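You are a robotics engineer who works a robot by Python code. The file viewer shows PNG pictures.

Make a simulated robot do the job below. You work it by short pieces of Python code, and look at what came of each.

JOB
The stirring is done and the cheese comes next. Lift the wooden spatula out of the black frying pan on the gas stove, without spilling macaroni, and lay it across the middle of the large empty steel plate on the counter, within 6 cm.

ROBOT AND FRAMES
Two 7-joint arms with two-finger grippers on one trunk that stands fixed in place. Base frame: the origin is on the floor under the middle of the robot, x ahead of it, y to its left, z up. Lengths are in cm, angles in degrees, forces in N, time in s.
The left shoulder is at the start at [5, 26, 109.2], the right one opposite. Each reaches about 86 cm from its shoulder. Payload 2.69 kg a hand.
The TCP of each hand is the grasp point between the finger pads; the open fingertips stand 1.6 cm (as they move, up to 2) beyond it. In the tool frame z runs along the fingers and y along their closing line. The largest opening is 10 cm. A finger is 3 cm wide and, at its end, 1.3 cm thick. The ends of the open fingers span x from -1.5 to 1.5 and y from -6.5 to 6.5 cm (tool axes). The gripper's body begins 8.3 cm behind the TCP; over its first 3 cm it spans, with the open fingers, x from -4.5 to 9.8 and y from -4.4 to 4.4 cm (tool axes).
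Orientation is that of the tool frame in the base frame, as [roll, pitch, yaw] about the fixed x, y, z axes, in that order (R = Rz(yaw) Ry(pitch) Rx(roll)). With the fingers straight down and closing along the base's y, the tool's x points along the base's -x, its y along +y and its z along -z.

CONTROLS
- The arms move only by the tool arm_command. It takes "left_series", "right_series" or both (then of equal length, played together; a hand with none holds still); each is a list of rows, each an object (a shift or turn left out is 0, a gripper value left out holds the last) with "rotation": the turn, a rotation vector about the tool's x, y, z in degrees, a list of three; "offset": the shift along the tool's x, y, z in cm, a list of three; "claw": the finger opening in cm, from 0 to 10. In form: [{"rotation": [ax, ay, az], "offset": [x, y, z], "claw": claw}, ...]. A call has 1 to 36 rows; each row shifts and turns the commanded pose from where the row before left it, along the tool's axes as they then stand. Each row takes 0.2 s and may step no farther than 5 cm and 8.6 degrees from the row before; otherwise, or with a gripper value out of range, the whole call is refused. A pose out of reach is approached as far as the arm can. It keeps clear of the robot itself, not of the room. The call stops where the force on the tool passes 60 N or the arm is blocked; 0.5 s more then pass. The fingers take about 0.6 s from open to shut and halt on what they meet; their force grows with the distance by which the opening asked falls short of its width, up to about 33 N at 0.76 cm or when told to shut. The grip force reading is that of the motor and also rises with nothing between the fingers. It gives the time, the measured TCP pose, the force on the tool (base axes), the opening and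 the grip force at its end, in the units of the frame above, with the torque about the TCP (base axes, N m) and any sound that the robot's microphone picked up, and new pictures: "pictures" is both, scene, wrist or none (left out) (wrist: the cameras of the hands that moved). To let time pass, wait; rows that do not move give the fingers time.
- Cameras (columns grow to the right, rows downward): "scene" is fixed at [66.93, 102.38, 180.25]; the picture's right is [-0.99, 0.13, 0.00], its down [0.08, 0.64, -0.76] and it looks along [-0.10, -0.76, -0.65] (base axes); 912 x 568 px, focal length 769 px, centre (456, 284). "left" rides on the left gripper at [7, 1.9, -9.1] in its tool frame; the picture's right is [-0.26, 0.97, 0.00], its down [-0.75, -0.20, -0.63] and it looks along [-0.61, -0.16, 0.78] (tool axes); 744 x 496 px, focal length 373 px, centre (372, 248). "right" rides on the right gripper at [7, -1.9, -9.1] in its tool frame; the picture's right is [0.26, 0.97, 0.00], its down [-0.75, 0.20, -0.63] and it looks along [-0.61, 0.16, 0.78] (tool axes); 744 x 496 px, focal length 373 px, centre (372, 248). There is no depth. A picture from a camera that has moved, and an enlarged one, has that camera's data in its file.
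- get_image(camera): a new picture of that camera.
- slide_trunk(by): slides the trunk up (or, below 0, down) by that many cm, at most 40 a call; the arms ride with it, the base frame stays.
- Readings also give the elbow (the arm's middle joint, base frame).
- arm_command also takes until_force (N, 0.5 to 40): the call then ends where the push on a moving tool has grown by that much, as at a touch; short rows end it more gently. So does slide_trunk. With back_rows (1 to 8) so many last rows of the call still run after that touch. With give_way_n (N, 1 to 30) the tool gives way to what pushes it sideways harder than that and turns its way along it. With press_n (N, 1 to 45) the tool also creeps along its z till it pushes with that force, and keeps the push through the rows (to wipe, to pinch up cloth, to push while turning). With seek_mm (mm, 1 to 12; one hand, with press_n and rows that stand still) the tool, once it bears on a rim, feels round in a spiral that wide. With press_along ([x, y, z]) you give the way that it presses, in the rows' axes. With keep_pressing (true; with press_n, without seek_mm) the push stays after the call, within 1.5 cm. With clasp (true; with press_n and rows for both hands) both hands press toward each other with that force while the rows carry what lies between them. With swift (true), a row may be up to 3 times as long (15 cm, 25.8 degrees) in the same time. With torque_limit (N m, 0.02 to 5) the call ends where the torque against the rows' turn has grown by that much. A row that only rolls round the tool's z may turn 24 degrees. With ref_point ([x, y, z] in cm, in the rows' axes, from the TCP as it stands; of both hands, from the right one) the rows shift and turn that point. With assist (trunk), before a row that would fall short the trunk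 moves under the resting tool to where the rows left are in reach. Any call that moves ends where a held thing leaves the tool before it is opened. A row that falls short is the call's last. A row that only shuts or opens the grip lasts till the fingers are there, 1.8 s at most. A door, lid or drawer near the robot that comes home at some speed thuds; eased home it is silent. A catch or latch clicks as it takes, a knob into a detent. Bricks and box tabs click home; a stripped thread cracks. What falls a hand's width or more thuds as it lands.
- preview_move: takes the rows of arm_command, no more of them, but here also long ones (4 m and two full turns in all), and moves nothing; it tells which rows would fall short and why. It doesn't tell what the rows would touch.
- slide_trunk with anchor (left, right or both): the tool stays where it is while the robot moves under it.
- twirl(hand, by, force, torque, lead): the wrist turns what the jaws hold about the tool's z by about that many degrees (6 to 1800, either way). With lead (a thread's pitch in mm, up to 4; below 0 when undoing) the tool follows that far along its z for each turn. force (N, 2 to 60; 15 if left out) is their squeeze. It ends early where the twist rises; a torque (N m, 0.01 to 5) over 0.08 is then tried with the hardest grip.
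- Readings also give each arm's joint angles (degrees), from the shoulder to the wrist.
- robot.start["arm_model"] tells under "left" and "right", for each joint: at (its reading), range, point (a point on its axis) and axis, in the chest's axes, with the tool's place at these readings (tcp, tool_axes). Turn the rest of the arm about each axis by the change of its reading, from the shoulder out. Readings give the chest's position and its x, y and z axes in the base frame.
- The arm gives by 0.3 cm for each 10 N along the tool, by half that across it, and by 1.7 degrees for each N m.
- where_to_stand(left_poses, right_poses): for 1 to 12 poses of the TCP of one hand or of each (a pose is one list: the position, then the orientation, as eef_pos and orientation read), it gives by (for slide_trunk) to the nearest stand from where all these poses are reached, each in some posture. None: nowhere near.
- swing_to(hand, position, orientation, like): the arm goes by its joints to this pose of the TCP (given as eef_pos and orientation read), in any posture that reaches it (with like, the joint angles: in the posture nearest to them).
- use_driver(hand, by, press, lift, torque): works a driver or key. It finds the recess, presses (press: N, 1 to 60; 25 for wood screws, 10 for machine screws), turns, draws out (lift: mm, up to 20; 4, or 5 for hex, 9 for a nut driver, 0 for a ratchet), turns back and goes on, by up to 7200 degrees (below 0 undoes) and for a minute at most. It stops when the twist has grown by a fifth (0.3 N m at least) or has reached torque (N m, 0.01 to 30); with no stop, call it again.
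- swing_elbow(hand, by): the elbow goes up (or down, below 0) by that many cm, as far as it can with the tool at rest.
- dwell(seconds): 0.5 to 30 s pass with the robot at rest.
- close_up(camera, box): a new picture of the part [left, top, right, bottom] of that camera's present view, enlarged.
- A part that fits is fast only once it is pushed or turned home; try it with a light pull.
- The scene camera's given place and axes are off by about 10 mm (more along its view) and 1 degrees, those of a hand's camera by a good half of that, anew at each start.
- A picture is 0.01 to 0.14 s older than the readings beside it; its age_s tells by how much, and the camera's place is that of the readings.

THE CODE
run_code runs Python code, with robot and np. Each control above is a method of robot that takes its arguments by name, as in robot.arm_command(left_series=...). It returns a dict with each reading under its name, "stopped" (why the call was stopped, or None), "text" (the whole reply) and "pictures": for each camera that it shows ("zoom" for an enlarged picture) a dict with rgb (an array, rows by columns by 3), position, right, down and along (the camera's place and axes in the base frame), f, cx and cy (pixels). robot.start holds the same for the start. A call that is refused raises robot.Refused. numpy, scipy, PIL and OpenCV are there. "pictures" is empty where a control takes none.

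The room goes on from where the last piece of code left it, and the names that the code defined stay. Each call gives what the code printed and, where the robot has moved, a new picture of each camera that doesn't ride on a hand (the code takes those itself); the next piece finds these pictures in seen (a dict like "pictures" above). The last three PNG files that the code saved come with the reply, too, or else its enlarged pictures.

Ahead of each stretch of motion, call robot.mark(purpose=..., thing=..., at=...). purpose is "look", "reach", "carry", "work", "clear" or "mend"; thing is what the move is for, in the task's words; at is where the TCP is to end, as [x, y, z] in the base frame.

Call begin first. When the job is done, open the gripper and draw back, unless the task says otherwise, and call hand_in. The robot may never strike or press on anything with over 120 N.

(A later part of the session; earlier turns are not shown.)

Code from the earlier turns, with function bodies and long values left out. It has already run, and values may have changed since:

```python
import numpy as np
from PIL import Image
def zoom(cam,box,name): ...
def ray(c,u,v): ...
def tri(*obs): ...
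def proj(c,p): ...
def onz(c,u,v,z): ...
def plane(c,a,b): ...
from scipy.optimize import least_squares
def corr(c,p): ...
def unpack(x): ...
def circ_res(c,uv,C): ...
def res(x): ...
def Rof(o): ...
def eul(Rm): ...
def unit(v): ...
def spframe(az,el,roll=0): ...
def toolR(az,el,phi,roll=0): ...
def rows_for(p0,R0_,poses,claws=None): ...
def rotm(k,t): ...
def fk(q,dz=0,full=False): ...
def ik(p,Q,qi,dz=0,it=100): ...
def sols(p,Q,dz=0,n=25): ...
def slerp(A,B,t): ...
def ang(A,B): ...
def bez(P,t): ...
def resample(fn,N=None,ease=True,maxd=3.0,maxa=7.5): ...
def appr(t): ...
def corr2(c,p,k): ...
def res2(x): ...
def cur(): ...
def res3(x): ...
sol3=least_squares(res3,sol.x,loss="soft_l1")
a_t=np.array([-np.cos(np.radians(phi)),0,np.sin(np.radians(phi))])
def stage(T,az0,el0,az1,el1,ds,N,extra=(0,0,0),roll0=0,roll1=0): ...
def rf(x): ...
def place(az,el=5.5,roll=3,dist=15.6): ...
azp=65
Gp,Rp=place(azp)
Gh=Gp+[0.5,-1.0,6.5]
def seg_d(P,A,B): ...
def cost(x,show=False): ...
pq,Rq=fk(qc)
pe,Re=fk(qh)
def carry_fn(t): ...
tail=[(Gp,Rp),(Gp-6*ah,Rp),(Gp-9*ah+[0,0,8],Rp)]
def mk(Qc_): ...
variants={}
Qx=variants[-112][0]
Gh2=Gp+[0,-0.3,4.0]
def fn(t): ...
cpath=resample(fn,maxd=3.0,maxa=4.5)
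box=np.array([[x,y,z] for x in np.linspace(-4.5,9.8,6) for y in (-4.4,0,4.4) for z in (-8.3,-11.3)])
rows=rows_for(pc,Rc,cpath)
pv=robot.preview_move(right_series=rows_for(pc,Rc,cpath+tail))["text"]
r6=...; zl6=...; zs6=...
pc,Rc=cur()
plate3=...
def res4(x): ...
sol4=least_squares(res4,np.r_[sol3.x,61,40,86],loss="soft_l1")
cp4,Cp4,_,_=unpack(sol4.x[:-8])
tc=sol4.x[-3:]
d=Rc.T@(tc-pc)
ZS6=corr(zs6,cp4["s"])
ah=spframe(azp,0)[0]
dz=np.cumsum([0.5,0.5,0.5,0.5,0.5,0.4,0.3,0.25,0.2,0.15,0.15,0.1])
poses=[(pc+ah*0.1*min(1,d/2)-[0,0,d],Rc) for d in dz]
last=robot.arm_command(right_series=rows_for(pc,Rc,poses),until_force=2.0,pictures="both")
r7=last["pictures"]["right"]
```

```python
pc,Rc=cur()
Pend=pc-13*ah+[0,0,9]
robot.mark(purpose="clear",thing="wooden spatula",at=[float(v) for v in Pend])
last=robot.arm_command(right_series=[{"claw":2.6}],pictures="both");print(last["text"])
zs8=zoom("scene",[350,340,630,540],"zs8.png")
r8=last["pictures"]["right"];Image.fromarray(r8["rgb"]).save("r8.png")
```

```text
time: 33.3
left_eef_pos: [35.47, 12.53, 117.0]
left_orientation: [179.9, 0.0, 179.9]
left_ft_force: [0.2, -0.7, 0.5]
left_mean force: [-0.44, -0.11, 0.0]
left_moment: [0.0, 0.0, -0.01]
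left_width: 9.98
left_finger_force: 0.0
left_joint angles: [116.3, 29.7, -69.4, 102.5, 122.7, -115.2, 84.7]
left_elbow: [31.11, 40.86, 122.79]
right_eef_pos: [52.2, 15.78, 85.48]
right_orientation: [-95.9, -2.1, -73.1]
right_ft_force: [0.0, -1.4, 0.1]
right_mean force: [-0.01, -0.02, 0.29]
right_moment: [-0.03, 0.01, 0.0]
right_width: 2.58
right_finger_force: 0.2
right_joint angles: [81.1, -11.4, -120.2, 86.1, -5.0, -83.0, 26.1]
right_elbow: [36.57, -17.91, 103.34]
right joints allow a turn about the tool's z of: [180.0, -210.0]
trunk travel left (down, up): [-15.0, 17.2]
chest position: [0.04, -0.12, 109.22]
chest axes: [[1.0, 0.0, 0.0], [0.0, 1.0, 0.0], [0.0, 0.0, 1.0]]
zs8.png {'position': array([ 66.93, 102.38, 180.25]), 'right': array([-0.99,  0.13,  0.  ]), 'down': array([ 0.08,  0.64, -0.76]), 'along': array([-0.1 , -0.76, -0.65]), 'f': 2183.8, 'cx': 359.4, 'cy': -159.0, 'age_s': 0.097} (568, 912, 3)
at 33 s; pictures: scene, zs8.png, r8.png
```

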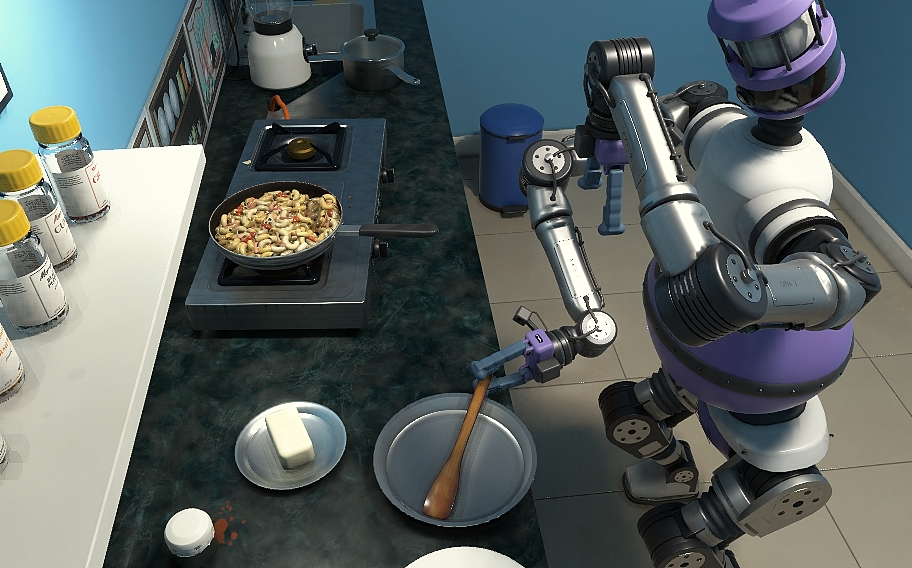

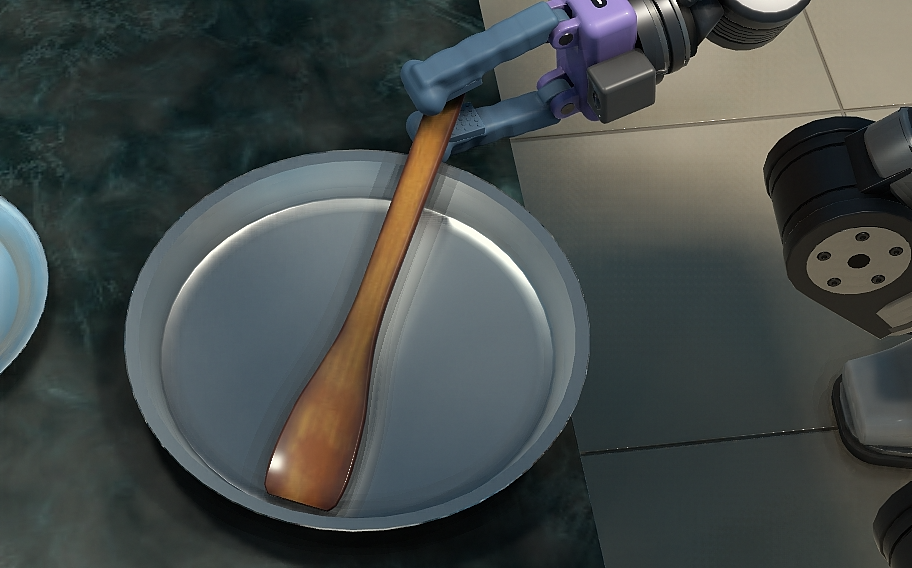

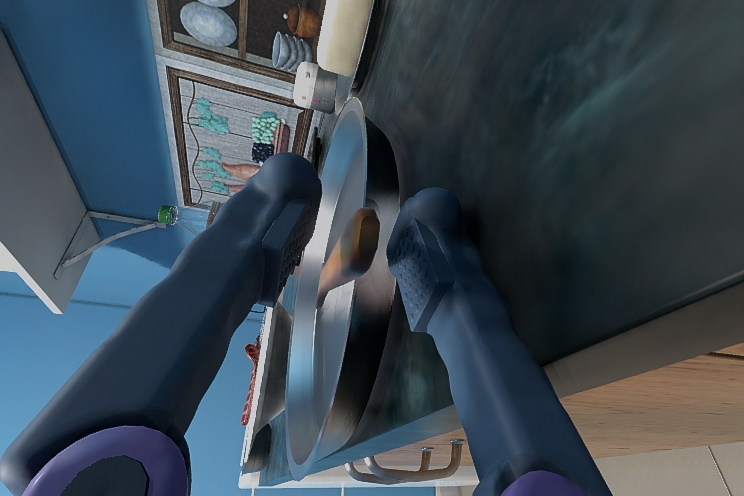

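```python
pc,Rc=cur()
db=-unit([np.cos(np.radians(52)),np.sin(np.radians(52)),0])
steps=[(0.7,0.05),(2.2,0.15),(4.2,0.3),(6.2,0.45),(8.2,1.3),(10,3),(11.5,5.2),(12.6,7.3),(13.2,8.7),(13.5,9.2)]
poses=[(pc+db*d+[0,0,h],Rc) for d,h in steps]
claws=[None]*len(poses);claws[7]=10.0
rows=rows_for(pc,Rc,poses,claws)
pv=robot.preview_move(right_series=rows)["text"];print(pv)
if "every row" in pv:
    robot.mark(purpose="clear",thing="wooden spatula",at=[float(v) for v in poses[-1][0]])
    last=robot.arm_command(right_series=rows,pictures="both");print(last["text"])
    zs9=zoom("scene",[350,340,630,540],"zs9.png")
    zs10=zoom("scene",[140,110,500,370],"zs10.png")
    r9=last["pictures"]["right"];Image.fromarray(r9["rgb"]).save("r9.png")
```

```text
every row is in reach
time: 35.7
left_eef_pos: [35.47, 12.53, 117.0]
left_orientation: [179.9, 0.0, 179.9]
left_ft_force: [0.7, 0.3, 0.2]
left_moment: [0.0, 0.0, -0.01]
left_width: 9.98
left_finger_force: 0.1
left_joint angles: [116.2, 29.7, -69.4, 102.6, 122.7, -115.1, 84.7]
left_elbow: [31.11, 40.86, 122.79]
right_eef_pos: [43.8, 5.14, 94.84]
right_orientation: [-96.2, -2.1, -72.9]
right_ft_force: [0.1, -0.4, 0.1]
right_moment: [-0.02, -0.02, 0.0]
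right_width: 10.01
right_finger_force: 0.1
right_joint angles: [92.2, 4.8, -115.7, 124.1, -1.7, -100.9, 22.0]
right_elbow: [37.85, -27.03, 109.7]
right joints allow a turn about the tool's z of: [210.0, -110.0]
trunk travel left (down, up): [-15.0, 17.2]
chest position: [-0.01, -0.01, 109.31]
chest axes: [[1.0, 0.0, 0.0], [0.0, 1.0, 0.0], [0.0, 0.0, 1.0]]
zs9.png {'position': array([ 66.93, 102.38, 180.25]), 'right': array([-0.99,  0.13,  0.  ]), 'down': array([ 0.08,  0.64, -0.76]), 'along': array([-0.1 , -0.76, -0.65]), 'f': 2183.8, 'cx': 359.4, 'cy': -159.0, 'age_s': 0.078} (568, 912, 3)
zs10.png {'position': array([ 66.93, 102.38, 180.25]), 'right': array([-0.99,  0.13,  0.  ]), 'down': array([ 0.08,  0.64, -0.76]), 'along': array([-0.1 , -0.76, -0.65]), 'f': 1679.8, 'cx': 753.1, 'cy': 380.1, 'age_s': 0.078} (568, 912, 3)
at 36 s; pictures: scene, zs9.png, zs10.png, r9.png
```

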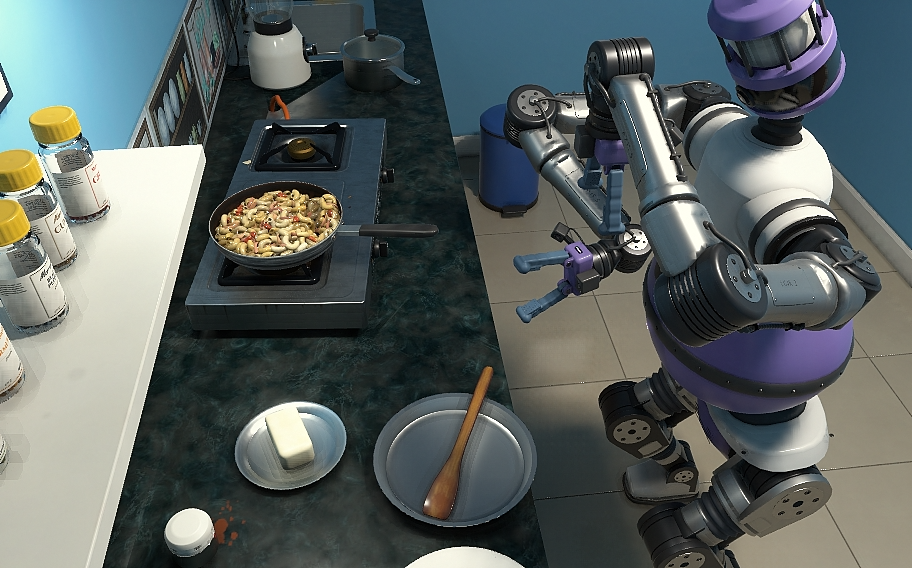

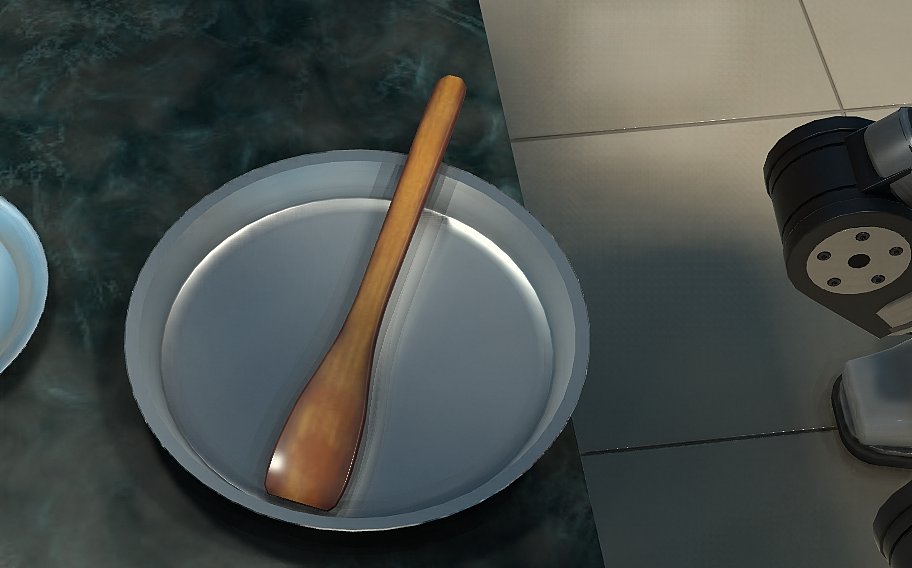

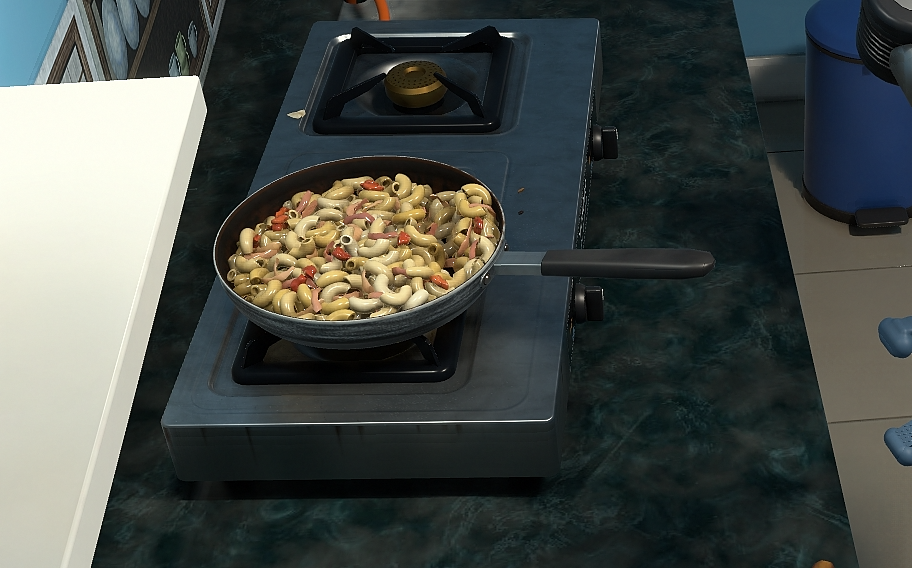

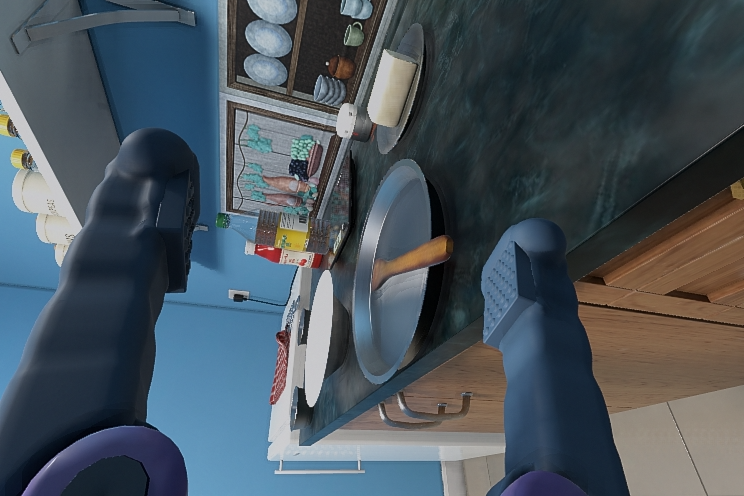

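```python
ZS9=corr(zs9,cp4["s"]);R9=corr2(r9,cp4["r"],"r")
e_,er=tri((ZS9,453,77),(R9,449,247));t_=onz(ZS9,298,503,82.2)
mid=(e_+t_)/2;u=unit((t_-e_)[:2]);dv=Cp4[:2]-mid[:2]
print("end",e_,er,"tip",t_,"length",np.linalg.norm(e_-t_),"middle off by",np.linalg.norm(dv),"sideways",abs(u[0]*dv[1]-u[1]*dv[0]))
```

```text
end [51.2  14.   85.73] [0.06, 0.06] tip [62.86 39.15 82.2 ] length 27.945285827845808 middle off by 3.986326817689491 sideways 0.09987494462392377
at 36 s; pictures: none, as the robot has not moved
```

Request:
hand_in()

```text
Handed in.
```

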